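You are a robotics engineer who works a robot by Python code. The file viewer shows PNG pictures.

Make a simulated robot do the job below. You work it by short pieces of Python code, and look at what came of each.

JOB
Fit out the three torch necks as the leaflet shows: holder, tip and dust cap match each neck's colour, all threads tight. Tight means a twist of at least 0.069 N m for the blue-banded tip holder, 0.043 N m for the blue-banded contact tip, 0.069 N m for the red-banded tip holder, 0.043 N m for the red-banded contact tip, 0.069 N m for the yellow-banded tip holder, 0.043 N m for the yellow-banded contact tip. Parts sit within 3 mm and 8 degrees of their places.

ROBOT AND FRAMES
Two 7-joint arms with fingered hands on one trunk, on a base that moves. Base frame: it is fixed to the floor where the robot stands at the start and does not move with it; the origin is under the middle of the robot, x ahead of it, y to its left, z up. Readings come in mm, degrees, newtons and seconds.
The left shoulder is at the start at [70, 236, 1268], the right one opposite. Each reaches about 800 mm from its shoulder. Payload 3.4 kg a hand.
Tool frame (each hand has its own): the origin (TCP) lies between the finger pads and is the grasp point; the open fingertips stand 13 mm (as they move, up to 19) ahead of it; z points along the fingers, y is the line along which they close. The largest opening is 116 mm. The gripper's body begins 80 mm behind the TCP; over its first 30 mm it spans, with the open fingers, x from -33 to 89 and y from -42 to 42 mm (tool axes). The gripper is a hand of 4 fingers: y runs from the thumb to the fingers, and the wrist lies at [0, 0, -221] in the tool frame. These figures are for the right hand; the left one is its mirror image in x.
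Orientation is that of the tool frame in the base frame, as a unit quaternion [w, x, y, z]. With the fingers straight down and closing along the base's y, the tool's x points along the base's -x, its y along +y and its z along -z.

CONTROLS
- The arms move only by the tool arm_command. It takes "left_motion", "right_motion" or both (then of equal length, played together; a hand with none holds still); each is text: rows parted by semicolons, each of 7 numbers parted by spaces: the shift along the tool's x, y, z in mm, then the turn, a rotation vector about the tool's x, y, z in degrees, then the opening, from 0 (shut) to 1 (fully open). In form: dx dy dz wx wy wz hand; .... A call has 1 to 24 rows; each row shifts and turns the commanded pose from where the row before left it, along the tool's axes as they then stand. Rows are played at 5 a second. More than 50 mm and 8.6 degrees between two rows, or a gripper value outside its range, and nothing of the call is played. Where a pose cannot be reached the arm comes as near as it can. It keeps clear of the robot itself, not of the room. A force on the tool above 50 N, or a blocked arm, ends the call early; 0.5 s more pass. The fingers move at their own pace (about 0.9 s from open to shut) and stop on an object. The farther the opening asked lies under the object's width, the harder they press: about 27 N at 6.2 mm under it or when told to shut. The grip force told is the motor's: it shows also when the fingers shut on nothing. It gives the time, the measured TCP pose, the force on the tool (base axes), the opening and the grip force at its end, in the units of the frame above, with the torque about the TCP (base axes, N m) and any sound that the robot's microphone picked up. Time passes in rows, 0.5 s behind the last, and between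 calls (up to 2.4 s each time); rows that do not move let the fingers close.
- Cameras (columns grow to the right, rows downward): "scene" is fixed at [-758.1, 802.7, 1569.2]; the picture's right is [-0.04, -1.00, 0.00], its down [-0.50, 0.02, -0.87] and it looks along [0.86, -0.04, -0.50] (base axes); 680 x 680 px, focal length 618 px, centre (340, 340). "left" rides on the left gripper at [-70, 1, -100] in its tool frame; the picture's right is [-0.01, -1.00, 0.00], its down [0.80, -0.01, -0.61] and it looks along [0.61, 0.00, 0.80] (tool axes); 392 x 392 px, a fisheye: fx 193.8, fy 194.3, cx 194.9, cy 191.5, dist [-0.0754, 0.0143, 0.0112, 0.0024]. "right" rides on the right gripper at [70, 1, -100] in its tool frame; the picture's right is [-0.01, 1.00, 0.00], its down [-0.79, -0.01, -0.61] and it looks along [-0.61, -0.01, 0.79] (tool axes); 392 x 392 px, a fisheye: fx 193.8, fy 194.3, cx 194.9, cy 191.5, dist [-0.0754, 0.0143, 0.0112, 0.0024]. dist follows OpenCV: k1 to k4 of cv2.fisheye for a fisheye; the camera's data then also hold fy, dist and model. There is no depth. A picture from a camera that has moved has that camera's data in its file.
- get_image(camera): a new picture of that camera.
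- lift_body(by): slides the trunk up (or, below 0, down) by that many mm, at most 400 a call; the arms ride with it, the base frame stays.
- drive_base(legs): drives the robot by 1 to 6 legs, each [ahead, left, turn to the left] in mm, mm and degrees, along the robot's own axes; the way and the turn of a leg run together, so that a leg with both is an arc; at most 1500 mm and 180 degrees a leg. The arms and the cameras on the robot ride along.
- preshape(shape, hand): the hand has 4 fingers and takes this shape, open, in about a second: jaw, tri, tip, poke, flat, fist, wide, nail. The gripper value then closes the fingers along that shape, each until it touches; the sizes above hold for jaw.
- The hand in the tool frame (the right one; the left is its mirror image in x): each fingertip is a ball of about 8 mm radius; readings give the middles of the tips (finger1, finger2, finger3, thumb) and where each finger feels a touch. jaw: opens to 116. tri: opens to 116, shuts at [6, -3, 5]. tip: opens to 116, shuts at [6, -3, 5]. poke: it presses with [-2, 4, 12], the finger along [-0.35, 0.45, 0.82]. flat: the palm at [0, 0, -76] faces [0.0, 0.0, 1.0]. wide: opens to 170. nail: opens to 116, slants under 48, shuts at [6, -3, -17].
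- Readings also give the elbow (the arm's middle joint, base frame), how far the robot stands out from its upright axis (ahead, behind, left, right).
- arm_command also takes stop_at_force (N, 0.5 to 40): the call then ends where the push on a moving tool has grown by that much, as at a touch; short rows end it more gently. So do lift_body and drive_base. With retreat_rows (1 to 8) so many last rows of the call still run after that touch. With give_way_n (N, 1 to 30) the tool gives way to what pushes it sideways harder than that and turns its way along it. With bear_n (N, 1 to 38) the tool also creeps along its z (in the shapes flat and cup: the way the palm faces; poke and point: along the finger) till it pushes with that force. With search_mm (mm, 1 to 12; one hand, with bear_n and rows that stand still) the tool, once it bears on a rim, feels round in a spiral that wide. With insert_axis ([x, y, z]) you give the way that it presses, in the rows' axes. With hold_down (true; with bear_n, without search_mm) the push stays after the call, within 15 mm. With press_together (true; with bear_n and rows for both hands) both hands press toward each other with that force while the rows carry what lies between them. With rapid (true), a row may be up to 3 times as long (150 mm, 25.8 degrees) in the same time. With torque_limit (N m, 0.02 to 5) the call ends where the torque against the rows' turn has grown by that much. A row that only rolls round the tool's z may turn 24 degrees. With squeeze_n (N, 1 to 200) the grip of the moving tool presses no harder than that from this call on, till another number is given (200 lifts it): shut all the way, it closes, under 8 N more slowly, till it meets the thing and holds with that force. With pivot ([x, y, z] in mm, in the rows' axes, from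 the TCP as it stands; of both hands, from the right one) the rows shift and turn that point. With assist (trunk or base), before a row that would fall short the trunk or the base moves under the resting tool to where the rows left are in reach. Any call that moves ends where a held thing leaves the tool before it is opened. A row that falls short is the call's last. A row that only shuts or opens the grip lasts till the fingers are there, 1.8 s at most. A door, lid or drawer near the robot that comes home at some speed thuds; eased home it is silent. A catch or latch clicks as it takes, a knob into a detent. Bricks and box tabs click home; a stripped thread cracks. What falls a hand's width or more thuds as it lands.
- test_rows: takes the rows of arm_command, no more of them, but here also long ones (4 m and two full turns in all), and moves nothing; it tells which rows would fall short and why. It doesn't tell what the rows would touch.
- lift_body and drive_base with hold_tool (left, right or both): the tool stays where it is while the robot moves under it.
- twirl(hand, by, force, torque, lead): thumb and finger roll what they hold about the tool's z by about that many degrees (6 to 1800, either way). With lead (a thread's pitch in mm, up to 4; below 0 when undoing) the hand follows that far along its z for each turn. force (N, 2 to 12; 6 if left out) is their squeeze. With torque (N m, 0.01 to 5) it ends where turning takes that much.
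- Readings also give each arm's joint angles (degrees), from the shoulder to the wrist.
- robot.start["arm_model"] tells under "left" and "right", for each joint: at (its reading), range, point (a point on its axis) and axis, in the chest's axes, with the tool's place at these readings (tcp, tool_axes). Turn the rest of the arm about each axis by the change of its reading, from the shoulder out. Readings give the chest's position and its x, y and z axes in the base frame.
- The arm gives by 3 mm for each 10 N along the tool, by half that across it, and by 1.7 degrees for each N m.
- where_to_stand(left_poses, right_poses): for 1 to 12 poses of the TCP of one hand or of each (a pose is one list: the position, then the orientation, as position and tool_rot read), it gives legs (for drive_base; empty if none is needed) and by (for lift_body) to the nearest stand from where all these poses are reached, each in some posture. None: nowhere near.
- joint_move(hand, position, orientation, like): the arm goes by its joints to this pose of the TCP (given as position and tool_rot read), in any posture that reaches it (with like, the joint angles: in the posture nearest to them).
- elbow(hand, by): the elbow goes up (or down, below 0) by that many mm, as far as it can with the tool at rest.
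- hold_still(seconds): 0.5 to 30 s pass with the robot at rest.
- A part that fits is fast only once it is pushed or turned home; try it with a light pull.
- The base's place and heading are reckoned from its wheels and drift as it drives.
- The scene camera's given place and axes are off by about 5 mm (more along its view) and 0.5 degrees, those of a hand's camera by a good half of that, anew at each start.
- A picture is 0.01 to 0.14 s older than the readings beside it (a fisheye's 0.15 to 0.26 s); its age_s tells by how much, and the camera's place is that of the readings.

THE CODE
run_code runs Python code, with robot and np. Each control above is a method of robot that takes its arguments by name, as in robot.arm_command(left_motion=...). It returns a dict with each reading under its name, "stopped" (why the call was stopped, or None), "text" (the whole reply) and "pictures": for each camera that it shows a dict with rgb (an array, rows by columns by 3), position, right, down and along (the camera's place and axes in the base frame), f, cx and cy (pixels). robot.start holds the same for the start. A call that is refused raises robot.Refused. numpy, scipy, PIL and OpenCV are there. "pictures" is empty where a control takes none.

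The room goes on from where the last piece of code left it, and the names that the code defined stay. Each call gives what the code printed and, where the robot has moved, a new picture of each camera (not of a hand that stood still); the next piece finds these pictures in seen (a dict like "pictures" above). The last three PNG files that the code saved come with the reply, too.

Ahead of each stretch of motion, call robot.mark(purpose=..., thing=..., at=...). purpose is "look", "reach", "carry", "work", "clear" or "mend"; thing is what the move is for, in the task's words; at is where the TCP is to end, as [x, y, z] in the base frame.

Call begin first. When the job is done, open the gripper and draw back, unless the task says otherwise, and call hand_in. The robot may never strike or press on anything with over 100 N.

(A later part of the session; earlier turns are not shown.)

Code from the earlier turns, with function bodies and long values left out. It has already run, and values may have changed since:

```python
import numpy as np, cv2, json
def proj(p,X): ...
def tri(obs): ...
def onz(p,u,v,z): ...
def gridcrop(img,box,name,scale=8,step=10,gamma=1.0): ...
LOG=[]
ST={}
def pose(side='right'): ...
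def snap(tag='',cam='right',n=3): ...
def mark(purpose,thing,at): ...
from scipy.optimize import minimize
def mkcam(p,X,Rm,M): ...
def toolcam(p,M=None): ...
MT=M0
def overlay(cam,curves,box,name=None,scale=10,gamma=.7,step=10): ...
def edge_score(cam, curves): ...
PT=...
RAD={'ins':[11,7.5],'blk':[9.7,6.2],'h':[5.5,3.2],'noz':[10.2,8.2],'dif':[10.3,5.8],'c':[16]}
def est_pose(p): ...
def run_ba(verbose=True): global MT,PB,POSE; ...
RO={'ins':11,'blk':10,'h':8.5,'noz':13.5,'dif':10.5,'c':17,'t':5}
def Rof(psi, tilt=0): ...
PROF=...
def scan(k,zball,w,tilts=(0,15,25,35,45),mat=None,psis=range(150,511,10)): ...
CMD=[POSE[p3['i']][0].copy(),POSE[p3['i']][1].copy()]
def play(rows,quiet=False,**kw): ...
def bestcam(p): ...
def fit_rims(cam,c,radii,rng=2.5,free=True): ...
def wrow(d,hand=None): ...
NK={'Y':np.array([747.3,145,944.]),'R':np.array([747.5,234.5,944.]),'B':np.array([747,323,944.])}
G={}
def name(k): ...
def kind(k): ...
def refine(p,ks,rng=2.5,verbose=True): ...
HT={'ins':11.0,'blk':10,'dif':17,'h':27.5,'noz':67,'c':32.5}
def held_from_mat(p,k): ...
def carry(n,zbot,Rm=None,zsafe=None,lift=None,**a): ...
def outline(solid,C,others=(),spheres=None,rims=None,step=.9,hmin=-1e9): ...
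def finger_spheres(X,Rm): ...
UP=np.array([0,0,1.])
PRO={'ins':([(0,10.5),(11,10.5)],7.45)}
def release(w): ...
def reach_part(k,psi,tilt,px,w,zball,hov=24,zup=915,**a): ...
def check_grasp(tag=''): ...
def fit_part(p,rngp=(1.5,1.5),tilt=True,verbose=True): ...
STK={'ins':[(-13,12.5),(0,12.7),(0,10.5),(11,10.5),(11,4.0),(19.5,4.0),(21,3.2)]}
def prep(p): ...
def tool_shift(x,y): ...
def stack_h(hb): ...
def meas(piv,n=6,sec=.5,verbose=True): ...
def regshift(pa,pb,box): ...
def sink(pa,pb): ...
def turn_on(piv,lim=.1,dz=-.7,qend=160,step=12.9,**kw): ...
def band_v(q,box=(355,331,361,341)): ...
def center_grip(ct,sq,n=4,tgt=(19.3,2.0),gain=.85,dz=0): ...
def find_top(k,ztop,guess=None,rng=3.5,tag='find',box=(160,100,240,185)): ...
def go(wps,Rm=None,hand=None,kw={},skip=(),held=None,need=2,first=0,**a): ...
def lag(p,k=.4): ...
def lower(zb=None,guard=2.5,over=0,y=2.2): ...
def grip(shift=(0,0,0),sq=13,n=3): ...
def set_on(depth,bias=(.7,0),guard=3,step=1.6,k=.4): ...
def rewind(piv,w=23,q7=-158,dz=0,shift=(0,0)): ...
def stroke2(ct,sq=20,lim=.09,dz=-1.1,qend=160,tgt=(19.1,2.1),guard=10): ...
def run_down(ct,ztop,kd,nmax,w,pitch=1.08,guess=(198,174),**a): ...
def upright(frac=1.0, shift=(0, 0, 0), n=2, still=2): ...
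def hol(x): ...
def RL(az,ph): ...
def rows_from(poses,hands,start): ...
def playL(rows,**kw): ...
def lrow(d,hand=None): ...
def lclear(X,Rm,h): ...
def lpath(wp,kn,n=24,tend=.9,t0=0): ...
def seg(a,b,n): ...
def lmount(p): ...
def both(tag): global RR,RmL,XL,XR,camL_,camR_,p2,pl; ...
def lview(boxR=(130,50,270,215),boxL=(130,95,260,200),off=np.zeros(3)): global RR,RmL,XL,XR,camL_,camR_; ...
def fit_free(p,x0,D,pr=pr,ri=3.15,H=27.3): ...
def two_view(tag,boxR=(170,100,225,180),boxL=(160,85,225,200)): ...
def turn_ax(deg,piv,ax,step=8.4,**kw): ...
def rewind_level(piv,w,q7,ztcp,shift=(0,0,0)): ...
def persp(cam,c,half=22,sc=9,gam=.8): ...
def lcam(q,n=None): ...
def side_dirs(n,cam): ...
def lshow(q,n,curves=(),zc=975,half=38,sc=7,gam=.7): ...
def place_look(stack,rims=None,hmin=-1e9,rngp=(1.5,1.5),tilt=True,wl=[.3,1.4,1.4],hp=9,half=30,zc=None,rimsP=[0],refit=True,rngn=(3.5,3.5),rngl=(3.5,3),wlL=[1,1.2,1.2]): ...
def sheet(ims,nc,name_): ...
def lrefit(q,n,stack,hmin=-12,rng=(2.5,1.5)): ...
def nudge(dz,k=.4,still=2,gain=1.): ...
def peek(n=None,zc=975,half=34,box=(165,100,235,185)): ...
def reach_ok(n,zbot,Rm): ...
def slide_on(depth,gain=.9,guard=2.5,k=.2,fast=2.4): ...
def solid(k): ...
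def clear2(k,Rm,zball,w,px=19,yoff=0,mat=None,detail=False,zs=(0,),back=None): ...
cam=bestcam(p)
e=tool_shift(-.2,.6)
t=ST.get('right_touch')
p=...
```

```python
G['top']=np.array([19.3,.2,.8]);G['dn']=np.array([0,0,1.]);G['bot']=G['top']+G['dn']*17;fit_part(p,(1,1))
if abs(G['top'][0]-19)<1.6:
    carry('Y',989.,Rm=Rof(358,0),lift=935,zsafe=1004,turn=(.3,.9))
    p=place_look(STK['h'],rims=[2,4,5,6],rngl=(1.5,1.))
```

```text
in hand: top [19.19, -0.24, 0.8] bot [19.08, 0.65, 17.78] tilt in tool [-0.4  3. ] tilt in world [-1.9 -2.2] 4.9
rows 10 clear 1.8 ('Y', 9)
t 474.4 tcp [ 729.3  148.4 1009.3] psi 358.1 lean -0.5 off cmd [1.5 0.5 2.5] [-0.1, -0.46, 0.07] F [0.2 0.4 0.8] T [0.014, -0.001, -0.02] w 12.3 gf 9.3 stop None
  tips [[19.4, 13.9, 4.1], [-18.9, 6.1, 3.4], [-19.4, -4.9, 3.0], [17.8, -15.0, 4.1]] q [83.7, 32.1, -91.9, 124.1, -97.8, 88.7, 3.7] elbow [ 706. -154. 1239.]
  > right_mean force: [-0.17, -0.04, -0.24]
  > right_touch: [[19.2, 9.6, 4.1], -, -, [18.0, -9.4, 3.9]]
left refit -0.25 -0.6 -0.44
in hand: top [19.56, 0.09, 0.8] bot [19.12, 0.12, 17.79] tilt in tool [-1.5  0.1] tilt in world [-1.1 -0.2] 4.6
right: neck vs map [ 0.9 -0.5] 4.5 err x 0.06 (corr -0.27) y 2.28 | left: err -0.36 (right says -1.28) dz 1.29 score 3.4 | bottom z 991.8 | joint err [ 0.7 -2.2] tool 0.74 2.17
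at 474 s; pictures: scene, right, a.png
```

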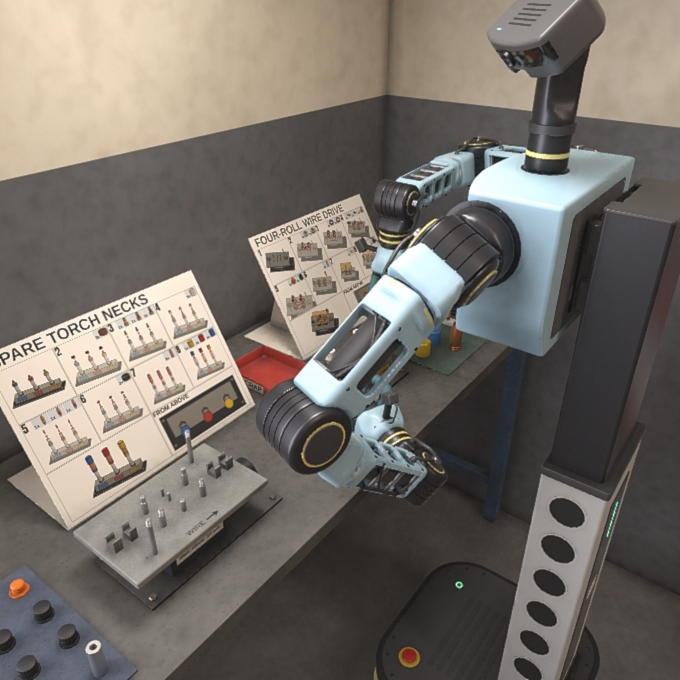

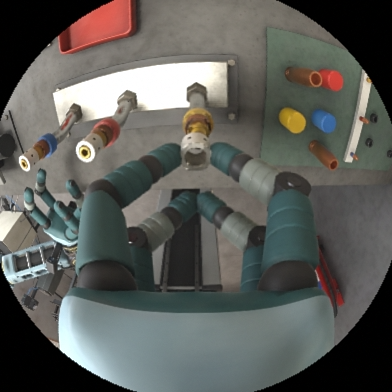

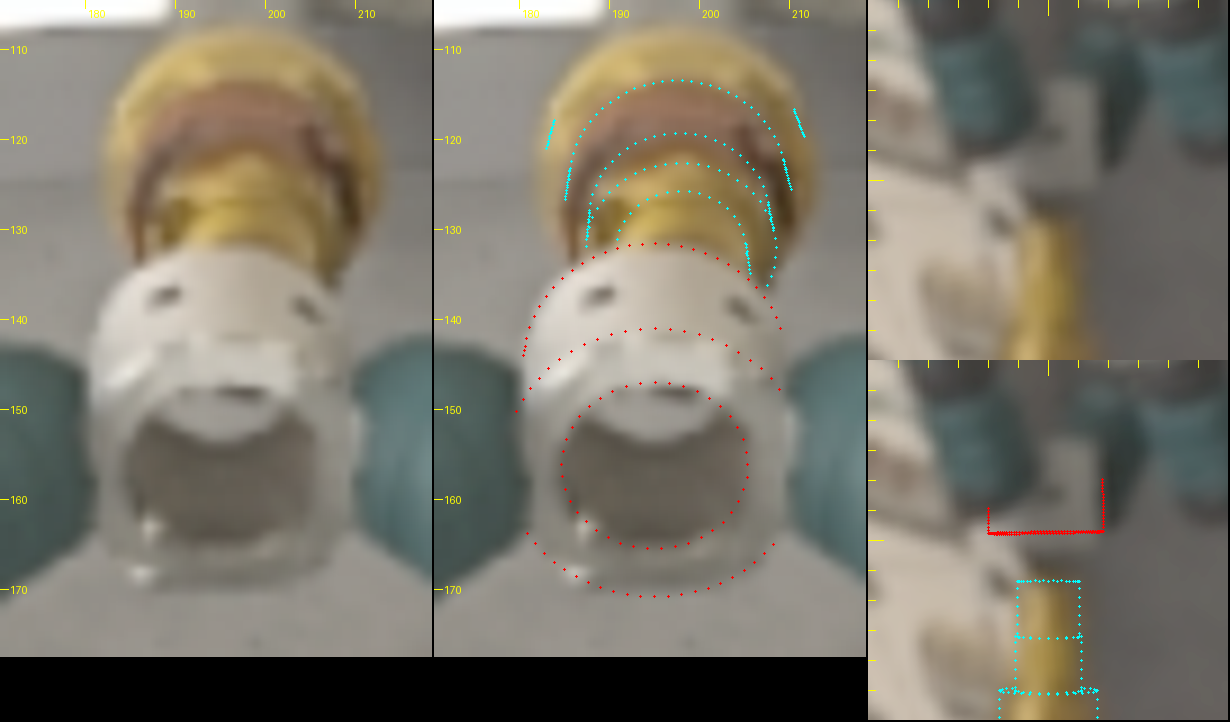

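```python
G['err']=tool_shift(.3,2.25);nudge(3,k=.4);p=place_look(STK['h'],rims=[2,4,5,6],rngl=(.5,.5),wl=[.1,1.6,1.6])
```

```text
lag [0.7 1.2 1.4]
left refit 0.65 -0.29 -0.47
in hand: top [19.5, -0.49, 0.8] bot [19.37, 0.05, 17.79] tilt in tool [-0.4  1.8] tilt in world [-0.1 -1.9] 4.9
right: neck vs map [1.4 0.6] 4.8 err x 0.32 (corr 1.43) y -0.22 | left: err -0.65 (right says 0.39) dz -4.31 score 4.2 | bottom z 982.4 | joint err [-0.2  0. ] tool -0.21 -0.04
at 475 s; pictures: scene, right, a.png
```

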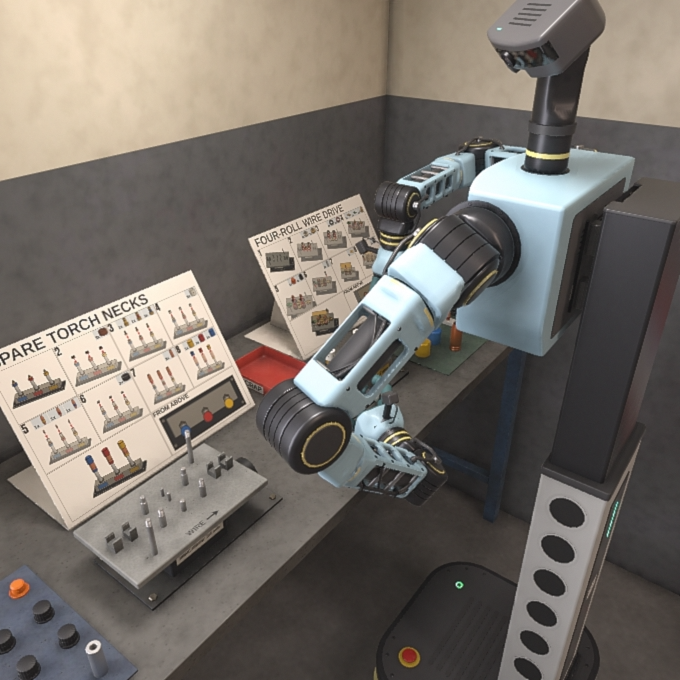

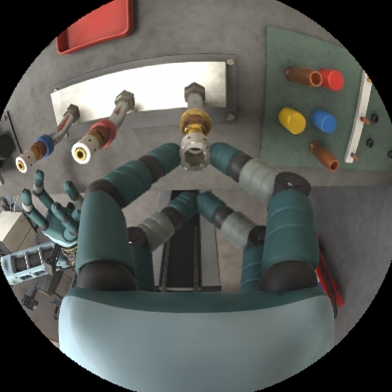

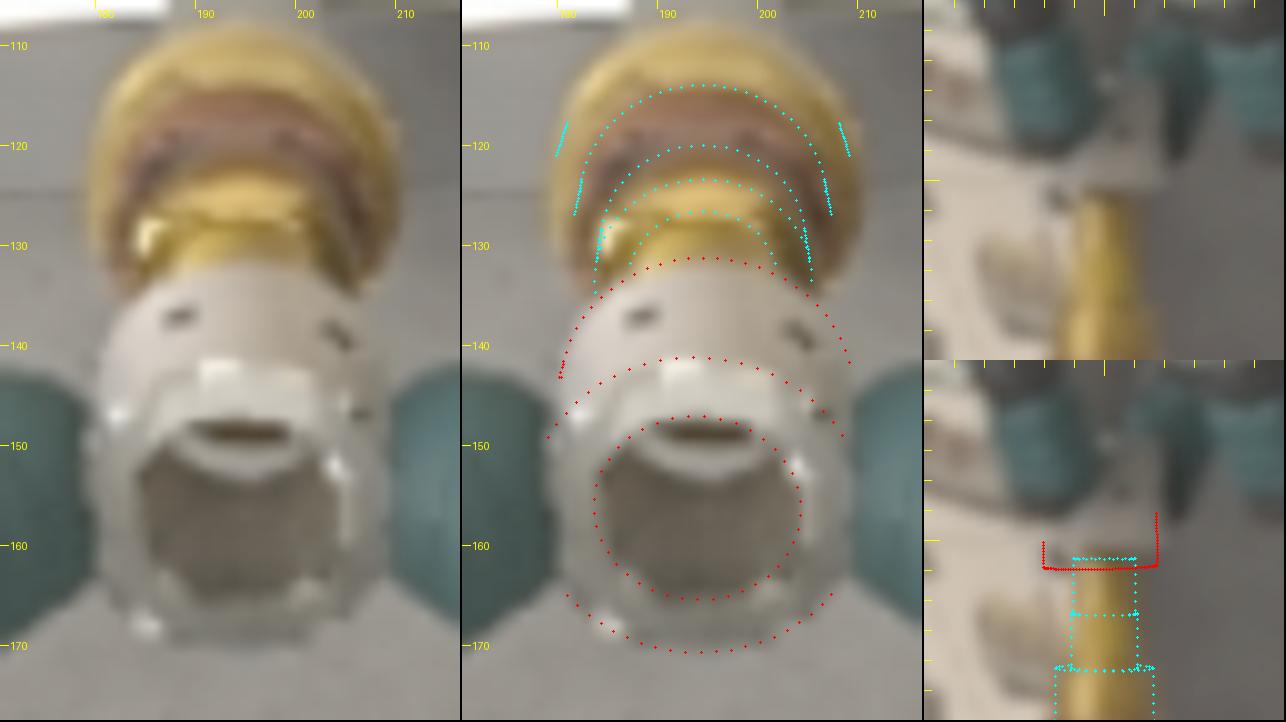

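```python
def fit_shift(cam,PN,dirs,rng,step=.5):
    P,N=PN;dirs=np.array(dirs,float);lim=np.array(rng)+.5
    f=lambda x:-edge_score(cam,[(P+x@dirs,N)])+5*(np.maximum(np.abs(x)-lim,0)**2).sum()
    import itertools
    g=[np.arange(-r_,r_+.01,step) for r_ in rng];best=np.array(min(itertools.product(*g),key=lambda x:f(np.array(x))))
    r=minimize(f,best,method='Nelder-Mead',options=dict(xatol=.01,fatol=1e-4,initial_simplex=np.vstack([best,best+np.eye(len(best))*.3])))
    return r.x@dirs,-r.fun
G['err']=tool_shift(.45,-.2);slide_on(23);peek();
```

```text
lag [-0.4  0.9 -0.2]
  (cmd was [728.7 147.8 981.4] )
t 478.8 tcp [728.7 145.8 984. ] psi 358.1 lean -0.5 off cmd [0. 0. 0.] [-0.1, -0.46, 0.07] F [-0.7 -0.6  0.7] T [0.03, -0.053, 0.0] w 11.6 gf 9.3 stop stopped in row 13 (right hand): the force on the tool changed by as much as was asked; the commanded pose now lies on the row's line, as far along as the tool got
  tips [[19.4, 13.9, 4.1], [-18.9, 6.1, 3.4], [-19.4, -4.9, 3.0], [17.8, -15.0, 4.1]] q [81.4, 32.3, -94.4, 123.5, -101.6, 86.5, 3.4] elbow [ 705. -157. 1230.]
  > right_touch: [[19.3, 8.3, 4.1], -, -, [18.3, -9.1, 3.9]]
  > stopped in row 13 (right hand): the force on the tool changed by as much as was asked; the commanded pose now lies on the row's line, as far along as the tool got
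bottom [748.2 145.1 966.4]
at 479 s; pictures: scene, right, a.png
```

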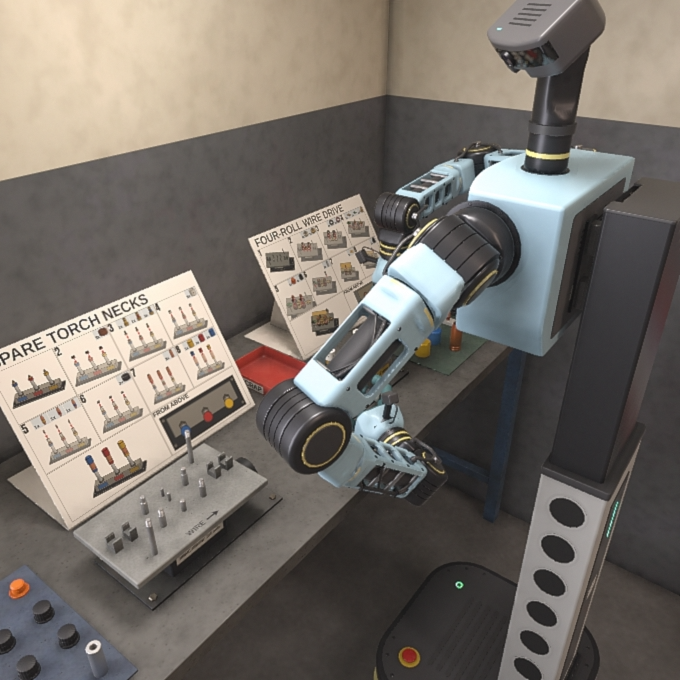

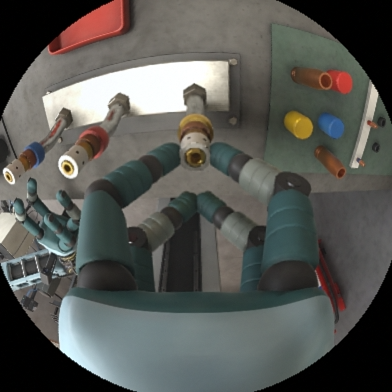

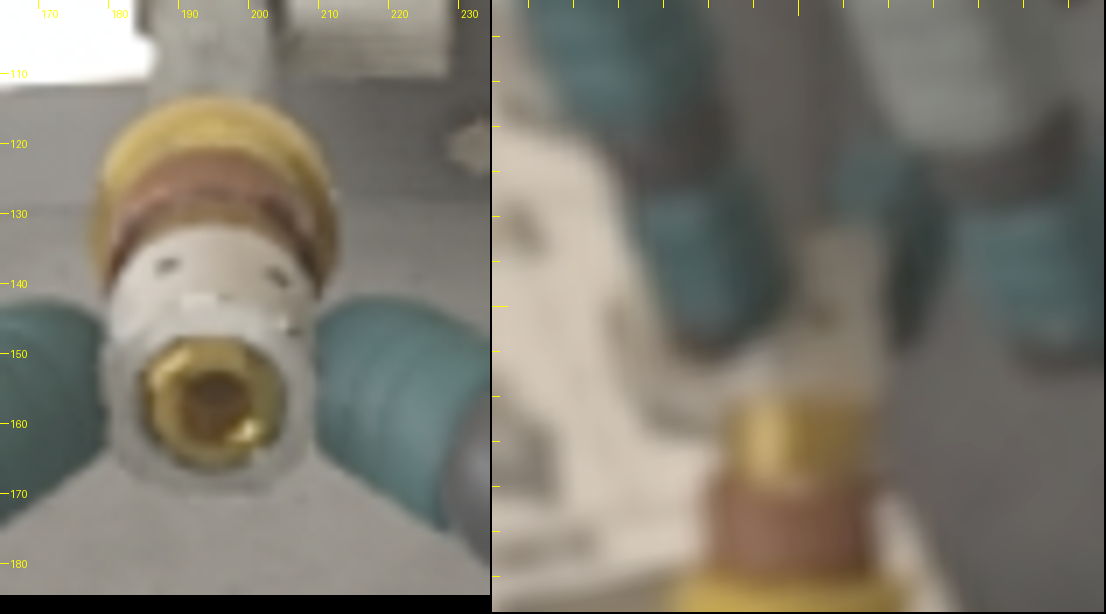

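```python
byt={q['tag']:q for q in LOG if q['cam']=='right'}
views=[]
for q in LOG:
    if q['cam']!='right': continue
    cam=bestcam(q)
    for k in('tY','tR','tB'):
        c=np.array(PT[k])-[0,0,10];d=c-cam['position'];D=np.linalg.norm(d)
        if D>200 or d@cam['along']/D<.55: continue
        px=proj(cam,c)
        if px[1]<140 or (abs(px[0]-196)>115 and px[1]<200): views.append((D,np.degrees(np.arccos(-d[2]/D)),q['i'],k,px))
views.sort(key=lambda a:(a[3],a[0]));ims=[]
for v in views:
    if LOG[v[2]]['tag'].startswith('grip'): continue
    print(len(ims),v[0].round(),v[1].round(),v[2],LOG[v[2]]['tag'],v[3],v[4],v[2] in POSE);ims.append(persp(bestcam(LOG[v[2]]),np.array(PT[v[3]])-[0,0,10],18,8))
sheet(ims[:20],5,'a.png')
```

```text
0 173.0 53.0 97 at hB tB [ 37.7 164.4] False
1 189.0 48.0 96 hover hB tB [ 49.2 149.1] True
2 90.0 47.0 157 at dif2 tR [287.2 121.1] False
3 112.0 36.0 156 hover dif2 tR [262.3  88. ] True
4 146.0 45.0 83 at hY tR [ 75.7 166.7] False
5 156.0 53.0 145 at dif1 tR [ 65.1 194.8] False
6 174.0 47.0 144 hover dif1 tR [ 75.7 176.7] True
7 107.0 17.0 83 at hY tY [135.9  70.6] False
8 132.0 15.0 82 hover hY tY [140.8  68.3] True
9 160.0 42.0 144 hover dif1 tY [50.2 88.5] True
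10 197.0 59.0 36 at hR tY [ 18.  169.5] False
at 479 s; pictures: a.png
```

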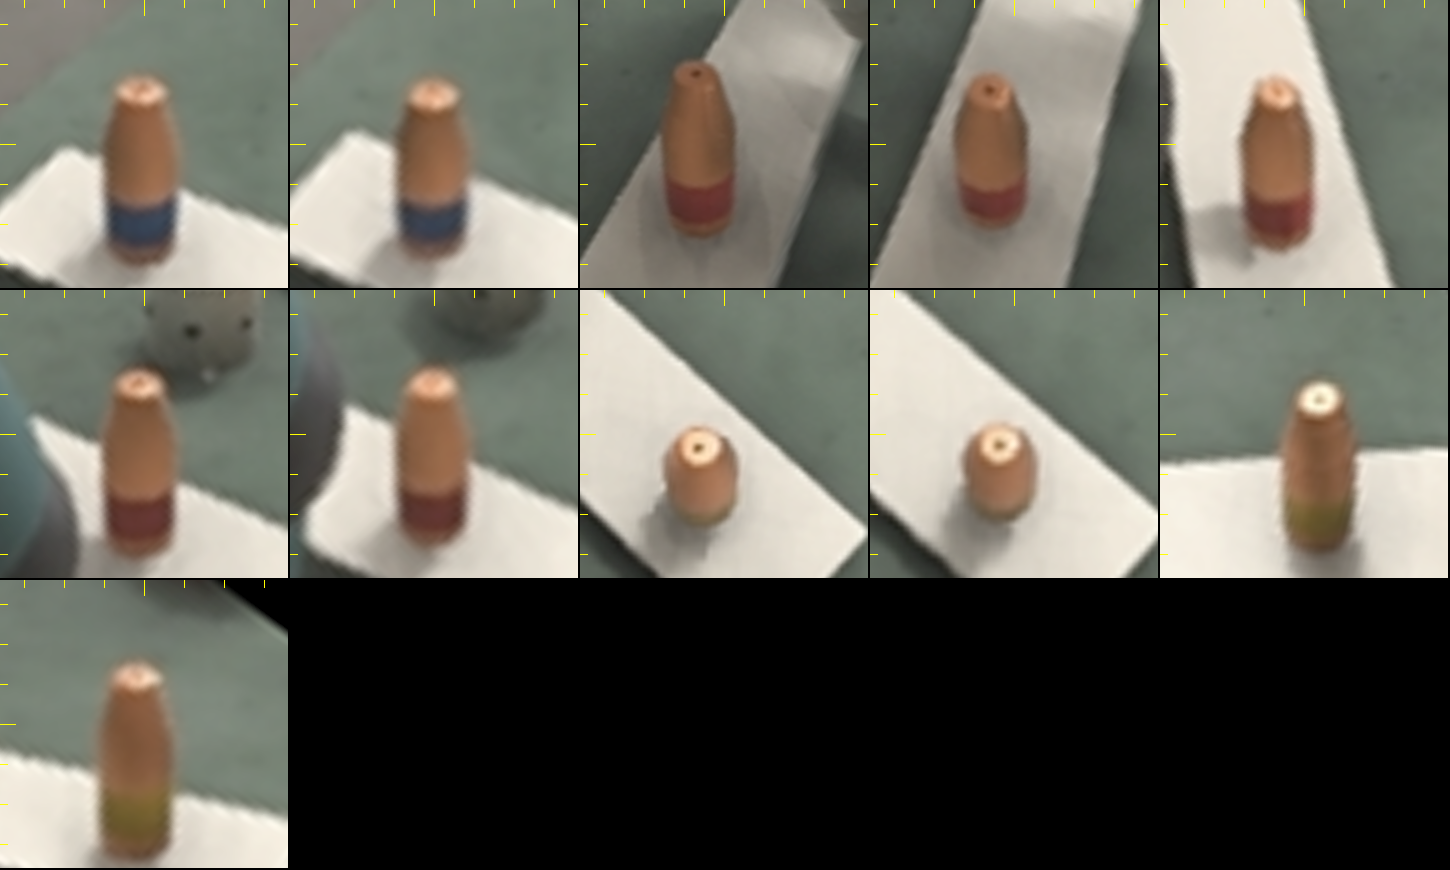

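```python
V=[v for v in views if not LOG[v[2]]['tag'].startswith('grip')]
tp=[(141,90),(142,94),(116,74),(120,90),(115,91),(139,94),(143,93),(119,158),(129,155),(160,109),(136,97)]
def unpersp(cam,c,x,y,half=18,sc=8):
    d=c-cam['position'];d/=np.linalg.norm(d);e1=np.cross(d,UP);e1/=np.linalg.norm(e1);e2=np.cross(d,e1);return proj(cam,c+(x/sc-half)*e1+(y/sc-half)*e2)
ob={}
for i,(v,t) in enumerate(zip(V,tp)):
    cam=bestcam(LOG[v[2]]);ob[i]=(cam,*unpersp(cam,np.array(PT[v[3]])-[0,0,10],*t))
print(tri([ob[3],ob[6]]),tri([ob[i] for i in(2,3,4,5,6)]),tri([ob[8],ob[9]]),tri([ob[i] for i in(7,8,9,10)]))
zt=855.0
for i in(1,3,6,8,9): print(V[i][3],onz(*ob[i],zt))
```

```text
(array([ 754.9, -173.5,  856.2]), [array([-0.1, -0.4]), array([-0. ,  0.2])]) (array([ 754.8, -174.1,  855.8]), [array([-0. , -0.6]), array([ 0.7, -0.8]), array([-0.7, -0.6]), array([-0.5,  0.9]), array([0.7, 0. ])]) (array([ 834.5, -174.3,  855.7]), [array([-0.,  0.]), array([ 0., -0.])]) (array([ 834.3, -174.7,  855.1]), [array([-0.8, -0.9]), array([0.5, 0.6]), array([ 1. , -0.1]), array([-0.6,  0.1])])
tB [ 674.4 -172.   855. ]
tR [ 753.7 -173.8  855. ]
tR [ 754.4 -172.5  855. ]
tY [ 834.4 -174.2  855. ]
tY [ 834.6 -173.6  855. ]
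at 479 s; pictures: none, as the robot has not moved
```

```python
zt=856.
PT['tR']=[754.8,-173.5,zt];PT['tY']=[834.5,-174.2,zt];PT['tB']=onz(*ob[1],zt).tolist();print(PT['tB'])
body=[(0,4.5),(13,4.5),(22.5,2.8)];ims=[]
for i in(2,3,1,9):
    cam=ob[i][0];k=V[i][3];top=onz(*ob[i],zt);P=outline((top-[0,0,22.5],UP,body,0),cam['position'],step=1.)[0];a=proj(cam,P);lo=a.min(0).astype(int)-5;hi=a.max(0).astype(int)+5
    ims.append(overlay(cam,[P],(lo[0],lo[1],hi[0],hi[1]),None,11,.7))
sheet(ims,4,'a.png')
RAD['t']=[2.7];RO['t']=4.6;PROF['t']=[(4.6,32)]
for k in('tB','tR','tY'): scan(k,844.5,19,tilts=(0,),psis=range(130,481,10))
```

```text
[674.9589686628325, -173.05534193262852, 856.0]
tB        130 140 150 160 170 180 190 200 210 220 230 240 250 260 270 280 290 300 310 320 330 340 350   0  10  20  30  40  50  60  70  80  90 100 110 120
px 19 t  0  11   9  10  13  18  24  27  24  21  20  22  26  33  36  35  36  36  30  26  25  28  34  36  33  32  31  30  31  28  22  16  12   9  10  12  12
px-19 t  0  26  25  28  34  36  33  32  31  30  31  28  22  16  12   9  10  12  12  11   9  10  13  18  24  27  24  21  20  22  26  33  36  35  36  36  30
tR        130 140 150 160 170 180 190 200 210 220 230 240 250 260 270 280 290 300 310 320 330 340 350   0  10  20  30  40  50  60  70  80  90 100 110 120
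px 19 t  0   2   4   8  15  18  17  17  18  19  20  22  26  28  31  33  35  32  26  22  20  21  20  18  17  17  18  18  13   7   3   2   2   2   2   2   2
px-19 t  0  22  20  21  20  18  17  17  18  18  13   7   3   2   2   2   2   2   2   2   4   8  15  18  17  17  18  19  20  22  26  28  31  33  35  32  26
tY        130 140 150 160 170 180 190 200 210 220 230 240 250 260 270 280 290 300 310 320 330 340 350   0  10  20  30  40  50  60  70  80  90 100 110 120
px 19 t  0  47  47  46  46  47  49  47  46  46  42  38  37  38  36  35  36  32  26  22  20  21  24  27  29  27  24  21  20  22  26  30  33  35  36  39  43
px-19 t  0  22  20  21  24  27  29  27  24  21  20  22  26  30  33  35  36  39  43  47  47  46  46  43  41  43  46  46  42  38  37  38  36  35  36  32  26
at 479 s; pictures: a.png
```

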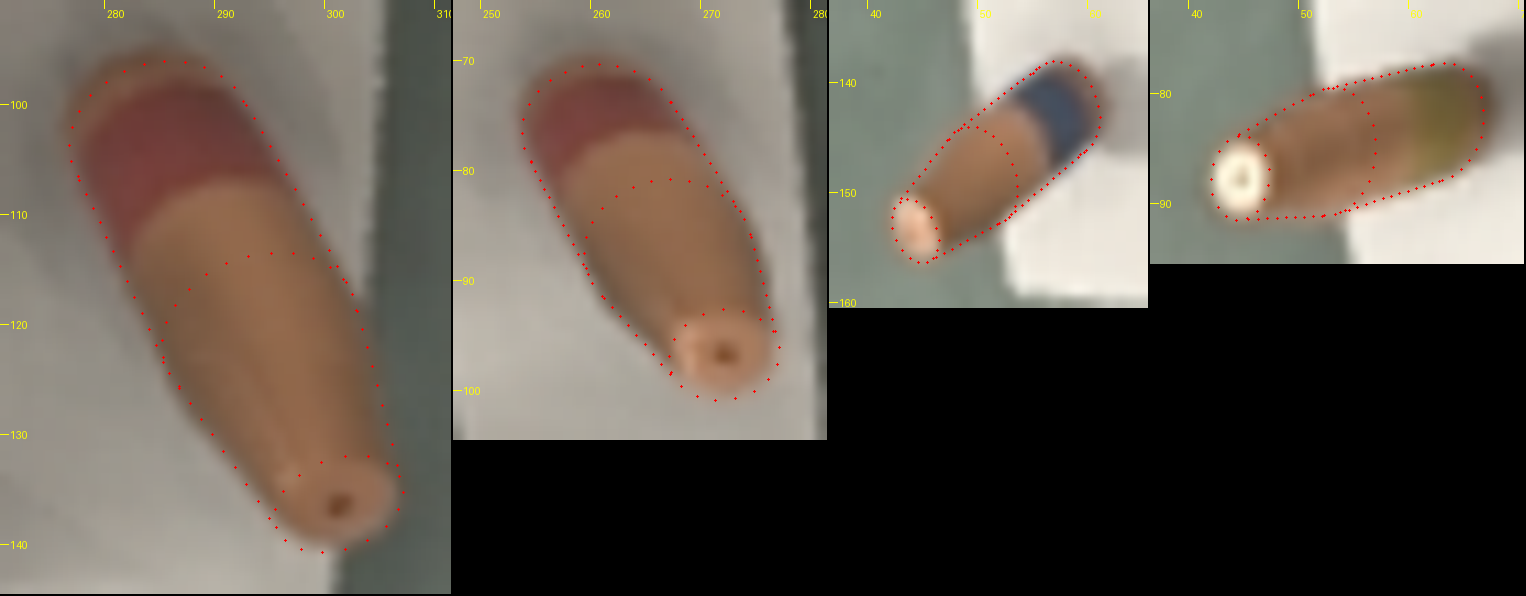

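```python
PRO['t']=([(0,4.5),(13.5,4.5),(23,2.7)],0);HT['t']=23.;NR={n:13 for n in 'YRB'}
release(26)
p=reach_part('tB',400,0,19,18,844.5,hov=27,zup=935,first=3)
```

```text
rows 13 clear 20.6 ('Y', 3)
t 483.9 tcp [ 659.7 -183.5  876.1] psi 40.0 lean -0.3 off cmd [-0.7  1.8 -0.4] [0.08, -0.35, -0.01] F [1.2 0.5 0.7] T [0.041, -0.018, -0.03] w 16.2 gf 0.1 stop None
  tips [[18.6, 16.1, 4.9], [-19.5, 17.5, 4.5], [-19.0, -17.8, 5.6], [17.5, -17.1, 4.9]] q [68.1, 100.6, -107.1, 129.8, -114.2, 58.1, -94.8] elbow [ 434. -308. 1265.]
  > right_mean force: [0.02, 0.11, -0.25]
tB seen [ 675.5 -171.8  856. ] vs map [0.6 1.2] radii [2.7] score 4.9 pinch [ 674.  -170.6  871.8]
at 484 s; pictures: scene, right, a.png
```

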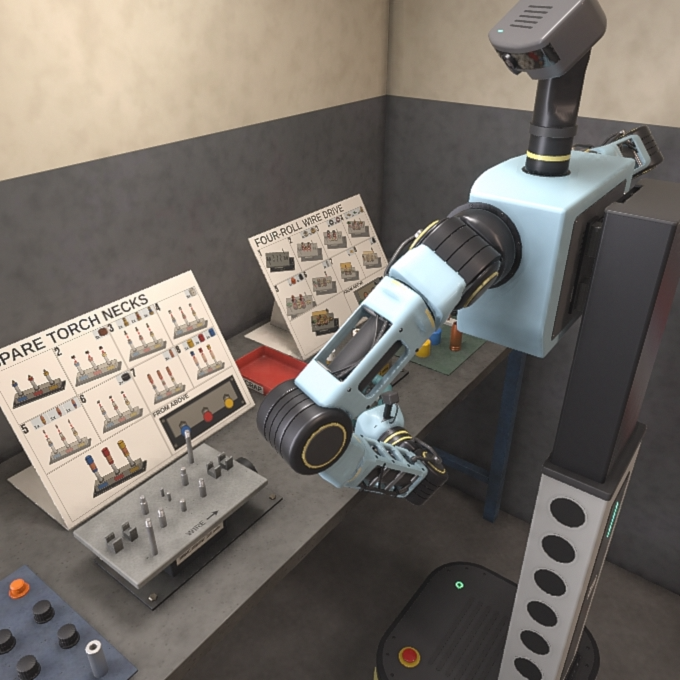

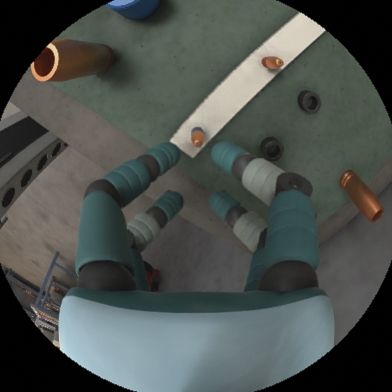

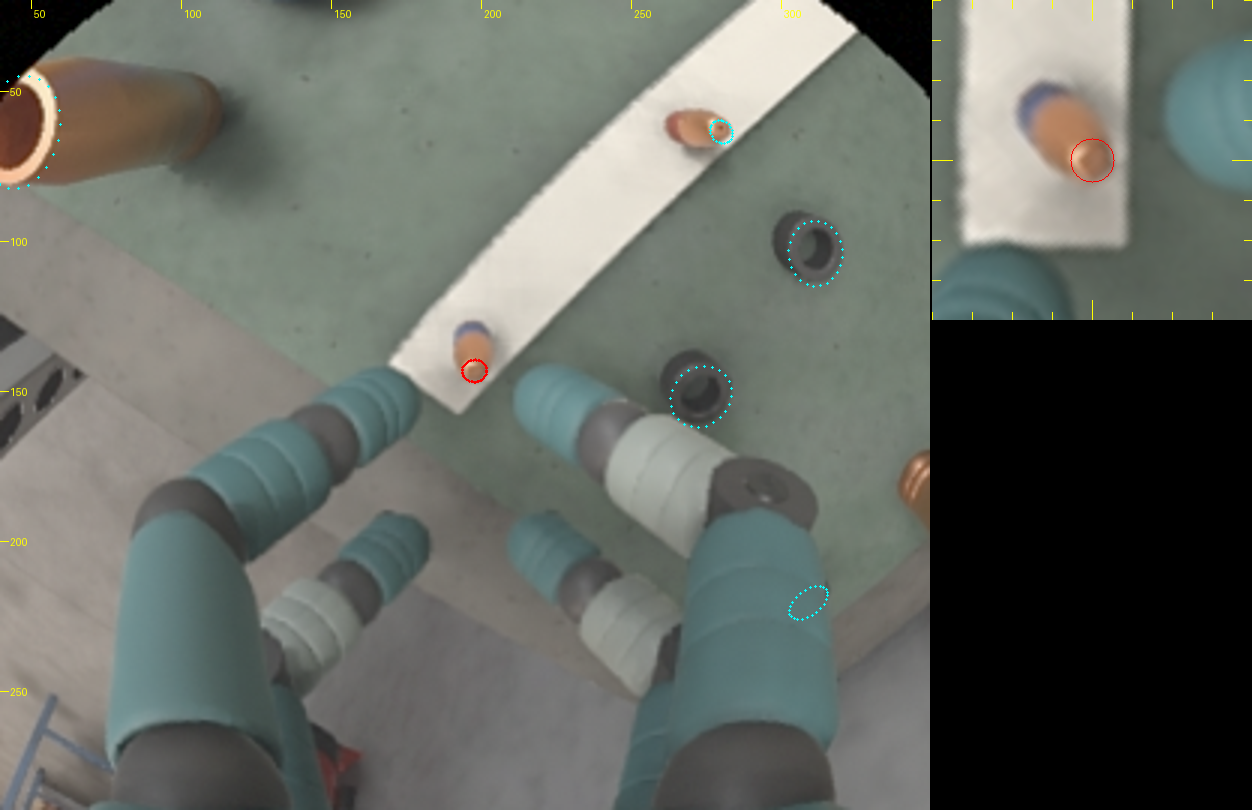

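```python
def fit_stand(p,k,rng=2.5,ref=True,show_=True,zbase=None):
    prep(p);X,Rm=POSE[p['i']][:2] if (ref and p['i'] in POSE) else est_pose(p);cam=mkcam(p,X,Rm,MT);cam['wl']=[.5,1.3,1.3];pr_,ri=PRO[kind(k)]
    b=np.array([*PT[k][:2],PT[k][2]-pr_[-1][0]]);sp=finger_spheres(X,Rm)
    for it in range(2):
        Q=outline((b,UP,pr_,ri),cam['position'],(),sp,rims=[0,len(pr_)-1],step=.5);d2,s2=fit_shift(cam,Q,[np.array([1.,0,0]),np.array([0,1.,0])],(rng,rng) if it==0 else (.5,.5));b=b+d2
    pin=X+Rm@[G['px'],0,4.3];ex_=Rm[:,0]-UP*Rm[2,0];ex_/=np.linalg.norm(ex_);ey_=np.cross(-UP,ex_)
    G['b']=b;G['off']=np.array([(b-pin)@ex_,(b-pin)@ey_]);G['p']=p
    print(k,'at',b,'vs map',(b-PT[k])[:2],'%.1f'%s2,'| from pinch: x %.2f y %.2f'%tuple(G['off']),'pinch z %.1f'%pin[2])
    if show_:
        a=proj(cam,Q[0]);c=(a.min(0)+a.max(0))/2;h=max((a.max(0)-a.min(0)).max()/2+10,30);box=tuple(int(v) for v in(c[0]-h*1.2,c[1]-h,c[0]+h*1.2,c[1]+h))
        sheet([overlay(cam,[],box,None,int(300/h),.7),overlay(cam,[Q[0]+d2],box,None,int(300/h),.7)],2,'a.png')
    return b
refine(p,['blk1','blk2'],rng=2.5);b=fit_stand(p,'tB');PT['tB'][:2]=b[:2].tolist()
lower(845.,y=1.5);p=snap('at tB',n=4);fit_stand(p,'tB');
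```

```text
blk1 [ 763.  -222.8  834.4] [0.8 1.1 0. ] [10.1, 6.19] 4.4
blk2 [ 706.2 -230.4  834.4] [0.5 1.  0. ] [10.21, 6.1] 4.0
resid {'blk1': [-0.09, 0.14], 'blk2': [0.09, -0.03]} pose shift [-0.4 -0.7  0. ] mount [ 70.    0.6 -97.8]
tB at [ 674.9 -172.4  833. ] vs map [-0.1  0.7] 5.4 | from pinch: x 0.27 y 1.66 pinch z 872.5
lag [-1.4  1.8  0.2]
move [ -0.3   0.8 -26.7]
t 485.7 tcp [ 660.8 -184.   849.3] psi 40.0 lean -0.3 off cmd [ 1.5 -0.6 -0.6] [0.08, -0.35, -0.01] F [0.6 0.6 0.7] T [0.036, 0.004, 0.02] w 16.2 gf 0.1 stop None
  tips [[18.6, 16.1, 4.9], [-19.5, 17.5, 4.5], [-19.0, -17.8, 5.6], [17.5, -17.1, 4.9]] q [65.7, 96.5, -109.3, 125.9, -117.1, 53.9, -92.5] elbow [ 451. -307. 1257.]
  > right_mean force: [0.04, -0.22, -0.54]
tB at [ 674.6 -172.4  833. ] vs map [-0.2 -0.1] 5.0 | from pinch: x -0.97 y 0.79 pinch z 844.5
at 486 s; pictures: scene, right, a.png
```

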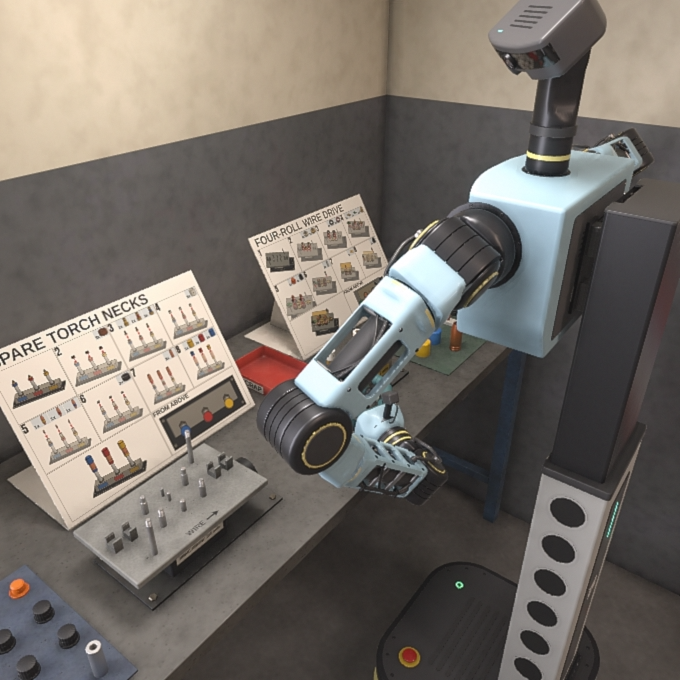

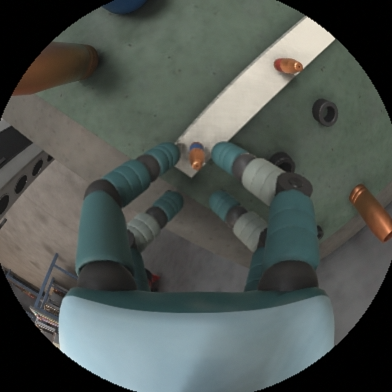

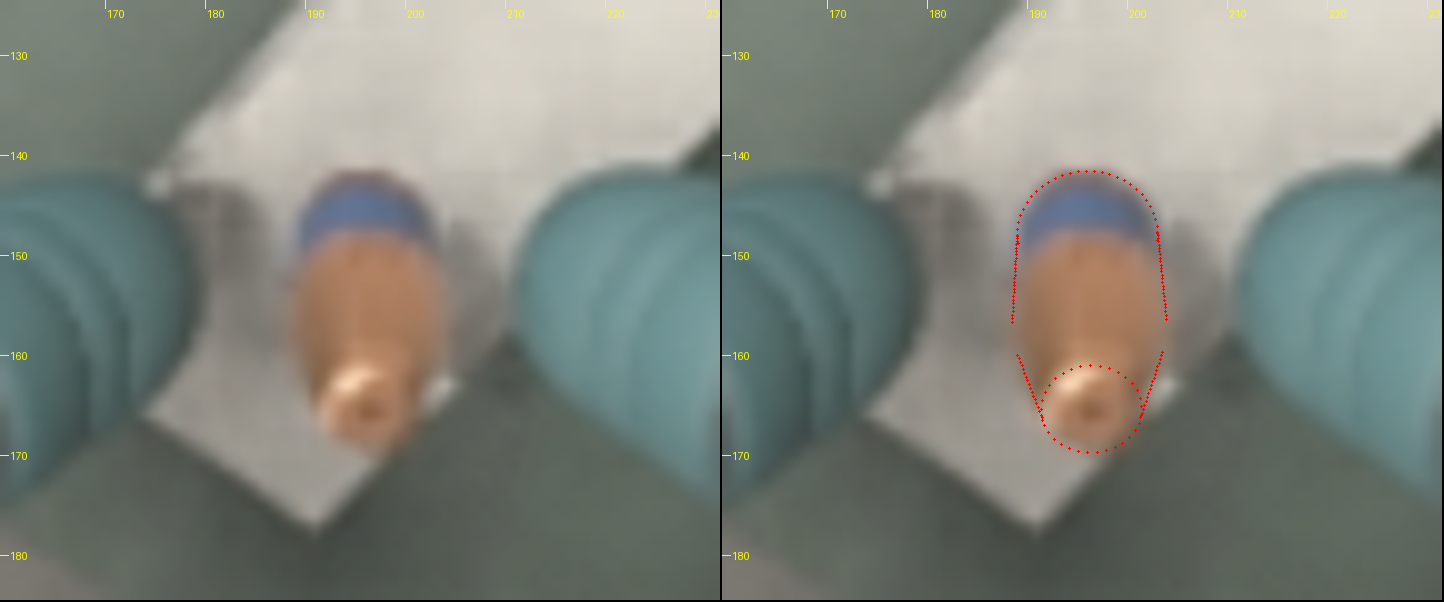

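```python
play([wrow(tool_shift(-.7,-.4)),wrow([0,0,0]),wrow([0,0,0])],quiet=True);p=snap('at tB',n=4);fit_stand(p,'tB');print(pose()[0])
```

```text
tB at [ 674.6 -172.9  833. ] vs map [-0.3 -0.5] 5.0 | from pinch: x -0.77 y 1.28 pinch z 845.1
[ 661.1 -184.7  849. ]
at 486 s; pictures: scene, a.png
```

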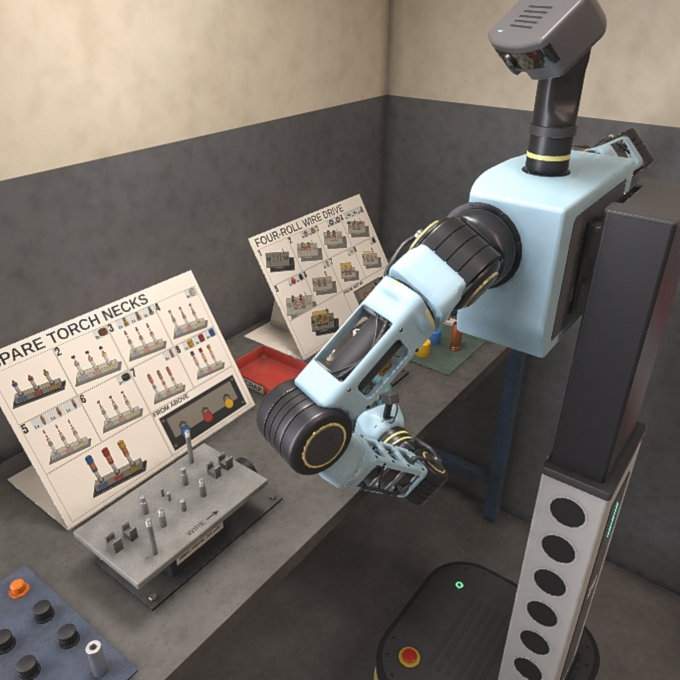

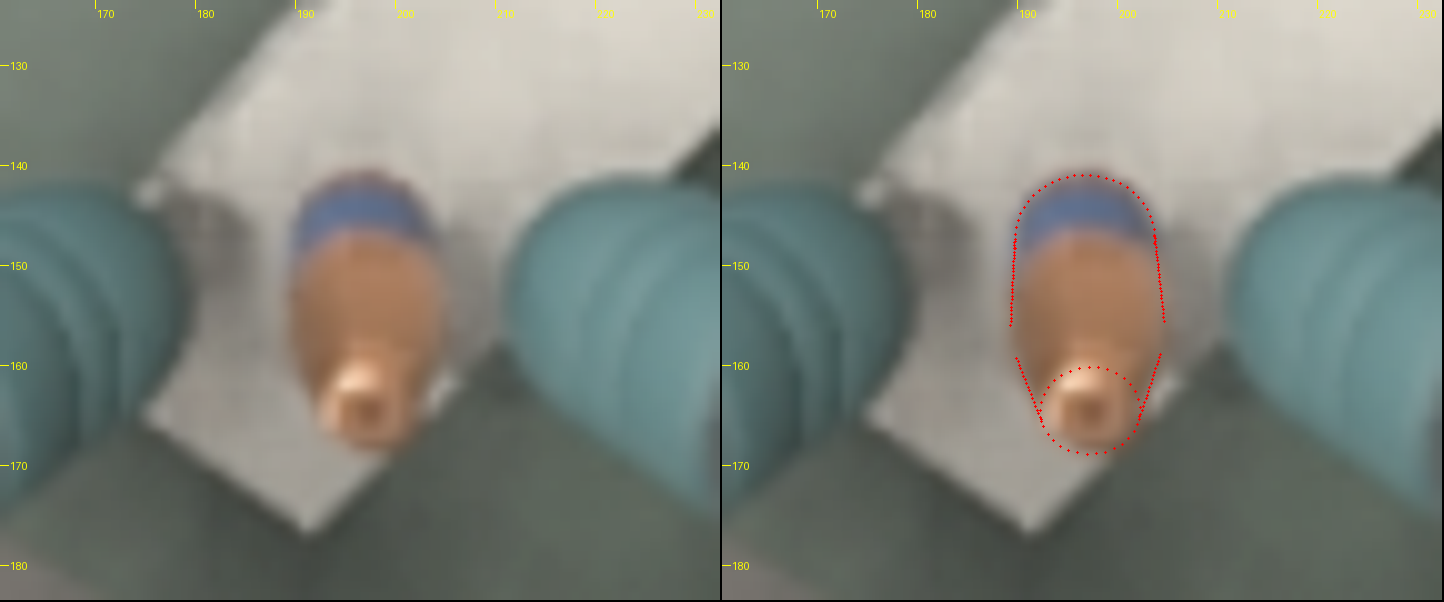

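```python
def held_from_stand(p):
    X,Rm=est_pose(p);k=G['k'];G['dn']=Rm.T@[0,0,-1.];G['bot']=Rm.T@(G['b']-X);G['top']=G['bot']-G['dn']*PRO[kind(k)][0][-1][0]
held_from_stand(p)
play([wrow([0,0,0],0)]*3,squeeze_n=9);p=snap('grip tB',n=4);fit_part(p)
def part_view(p,extra=None,box=(170,120,225,185)):
    tc=toolcam(p);P=outline((G['bot'],-G['dn'],*PRO[kind(G['k'])]),tc['position'],(),finger_spheres(np.zeros(3),np.eye(3)))[0]
    return [overlay(tc,[],box,None,11),overlay(tc,[P],box,None,11)]
ims=part_view(p);t=ST.get('right_touch')
if t and t[0] is not None and t[3] is not None and abs(G['top'][0]-18.8)<1.5:
    mark('carry',name('tB'),[*NK['B'][:2],1000])
    play([wrow([0,0,z]) for z in(2,4,5,6)],stop_at_force=4);p=snap('lifted tB',n=4);fit_part(p);ims+=part_view(p)[:1]
sheet(ims,3,'a.png')
```

```text
t 487.8 tcp [ 661.1 -184.7  848.9] psi 40.0 lean -0.3 off cmd [ 2.6 -1.1 -1. ] [0.08, -0.35, -0.01] F [ 1.   0.  -0.3] T [-0.03, -0.011, -0.05] w 0.0 gf 8.5 stop None
  tips [[19.3, 12.3, 4.8], [-18.9, 6.1, 3.6], [-18.8, -4.7, 3.2], [17.3, -7.5, 4.9]] q [65.6, 96.5, -109.4, 125.9, -117.2, 53.7, -92.4] elbow [ 452. -310. 1260.]
  > right_mean force: [0.1, 0.18, 0.38]
  > right_touch: [[17.6, 7.7, 4.9], -, -, [19.1, -3.5, 5.3]]
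in hand: top [18.76, 2.93, -6.6] bot [18.55, 2.16, 16.39] tilt in tool [-0.5 -1.9] tilt in world [-1.2  1.2] 4.9
t 489.1 tcp [ 660.8 -185.4  866.2] psi 40.0 lean -0.4 off cmd [ 2.3 -1.8 -0.7] [0.07, -0.47, -0.01] F [ 0.3 -0.7 -0.3] T [0.036, 0.004, 0.01] w 0.0 gf 9.3 stop None
  tips [[19.3, 12.3, 4.8], [-18.9, 6.1, 3.6], [-18.8, -4.7, 3.2], [17.3, -7.5, 4.9]] q [66.4, 99.0, -107.3, 128.3, -115.4, 56.3, -93.9] elbow [ 443. -309. 1266.]
  > right_touch: [[17.8, 7.0, 5.0], -, -, [19.6, -2.8, 5.2]]
in hand: top [18.57, 2.93, -6.6] bot [17.67, 2.56, 16.38] tilt in tool [-2.2 -0.9] tilt in world [-1.8 -0.7] 5.0
at 489 s; pictures: scene, right, a.png
```

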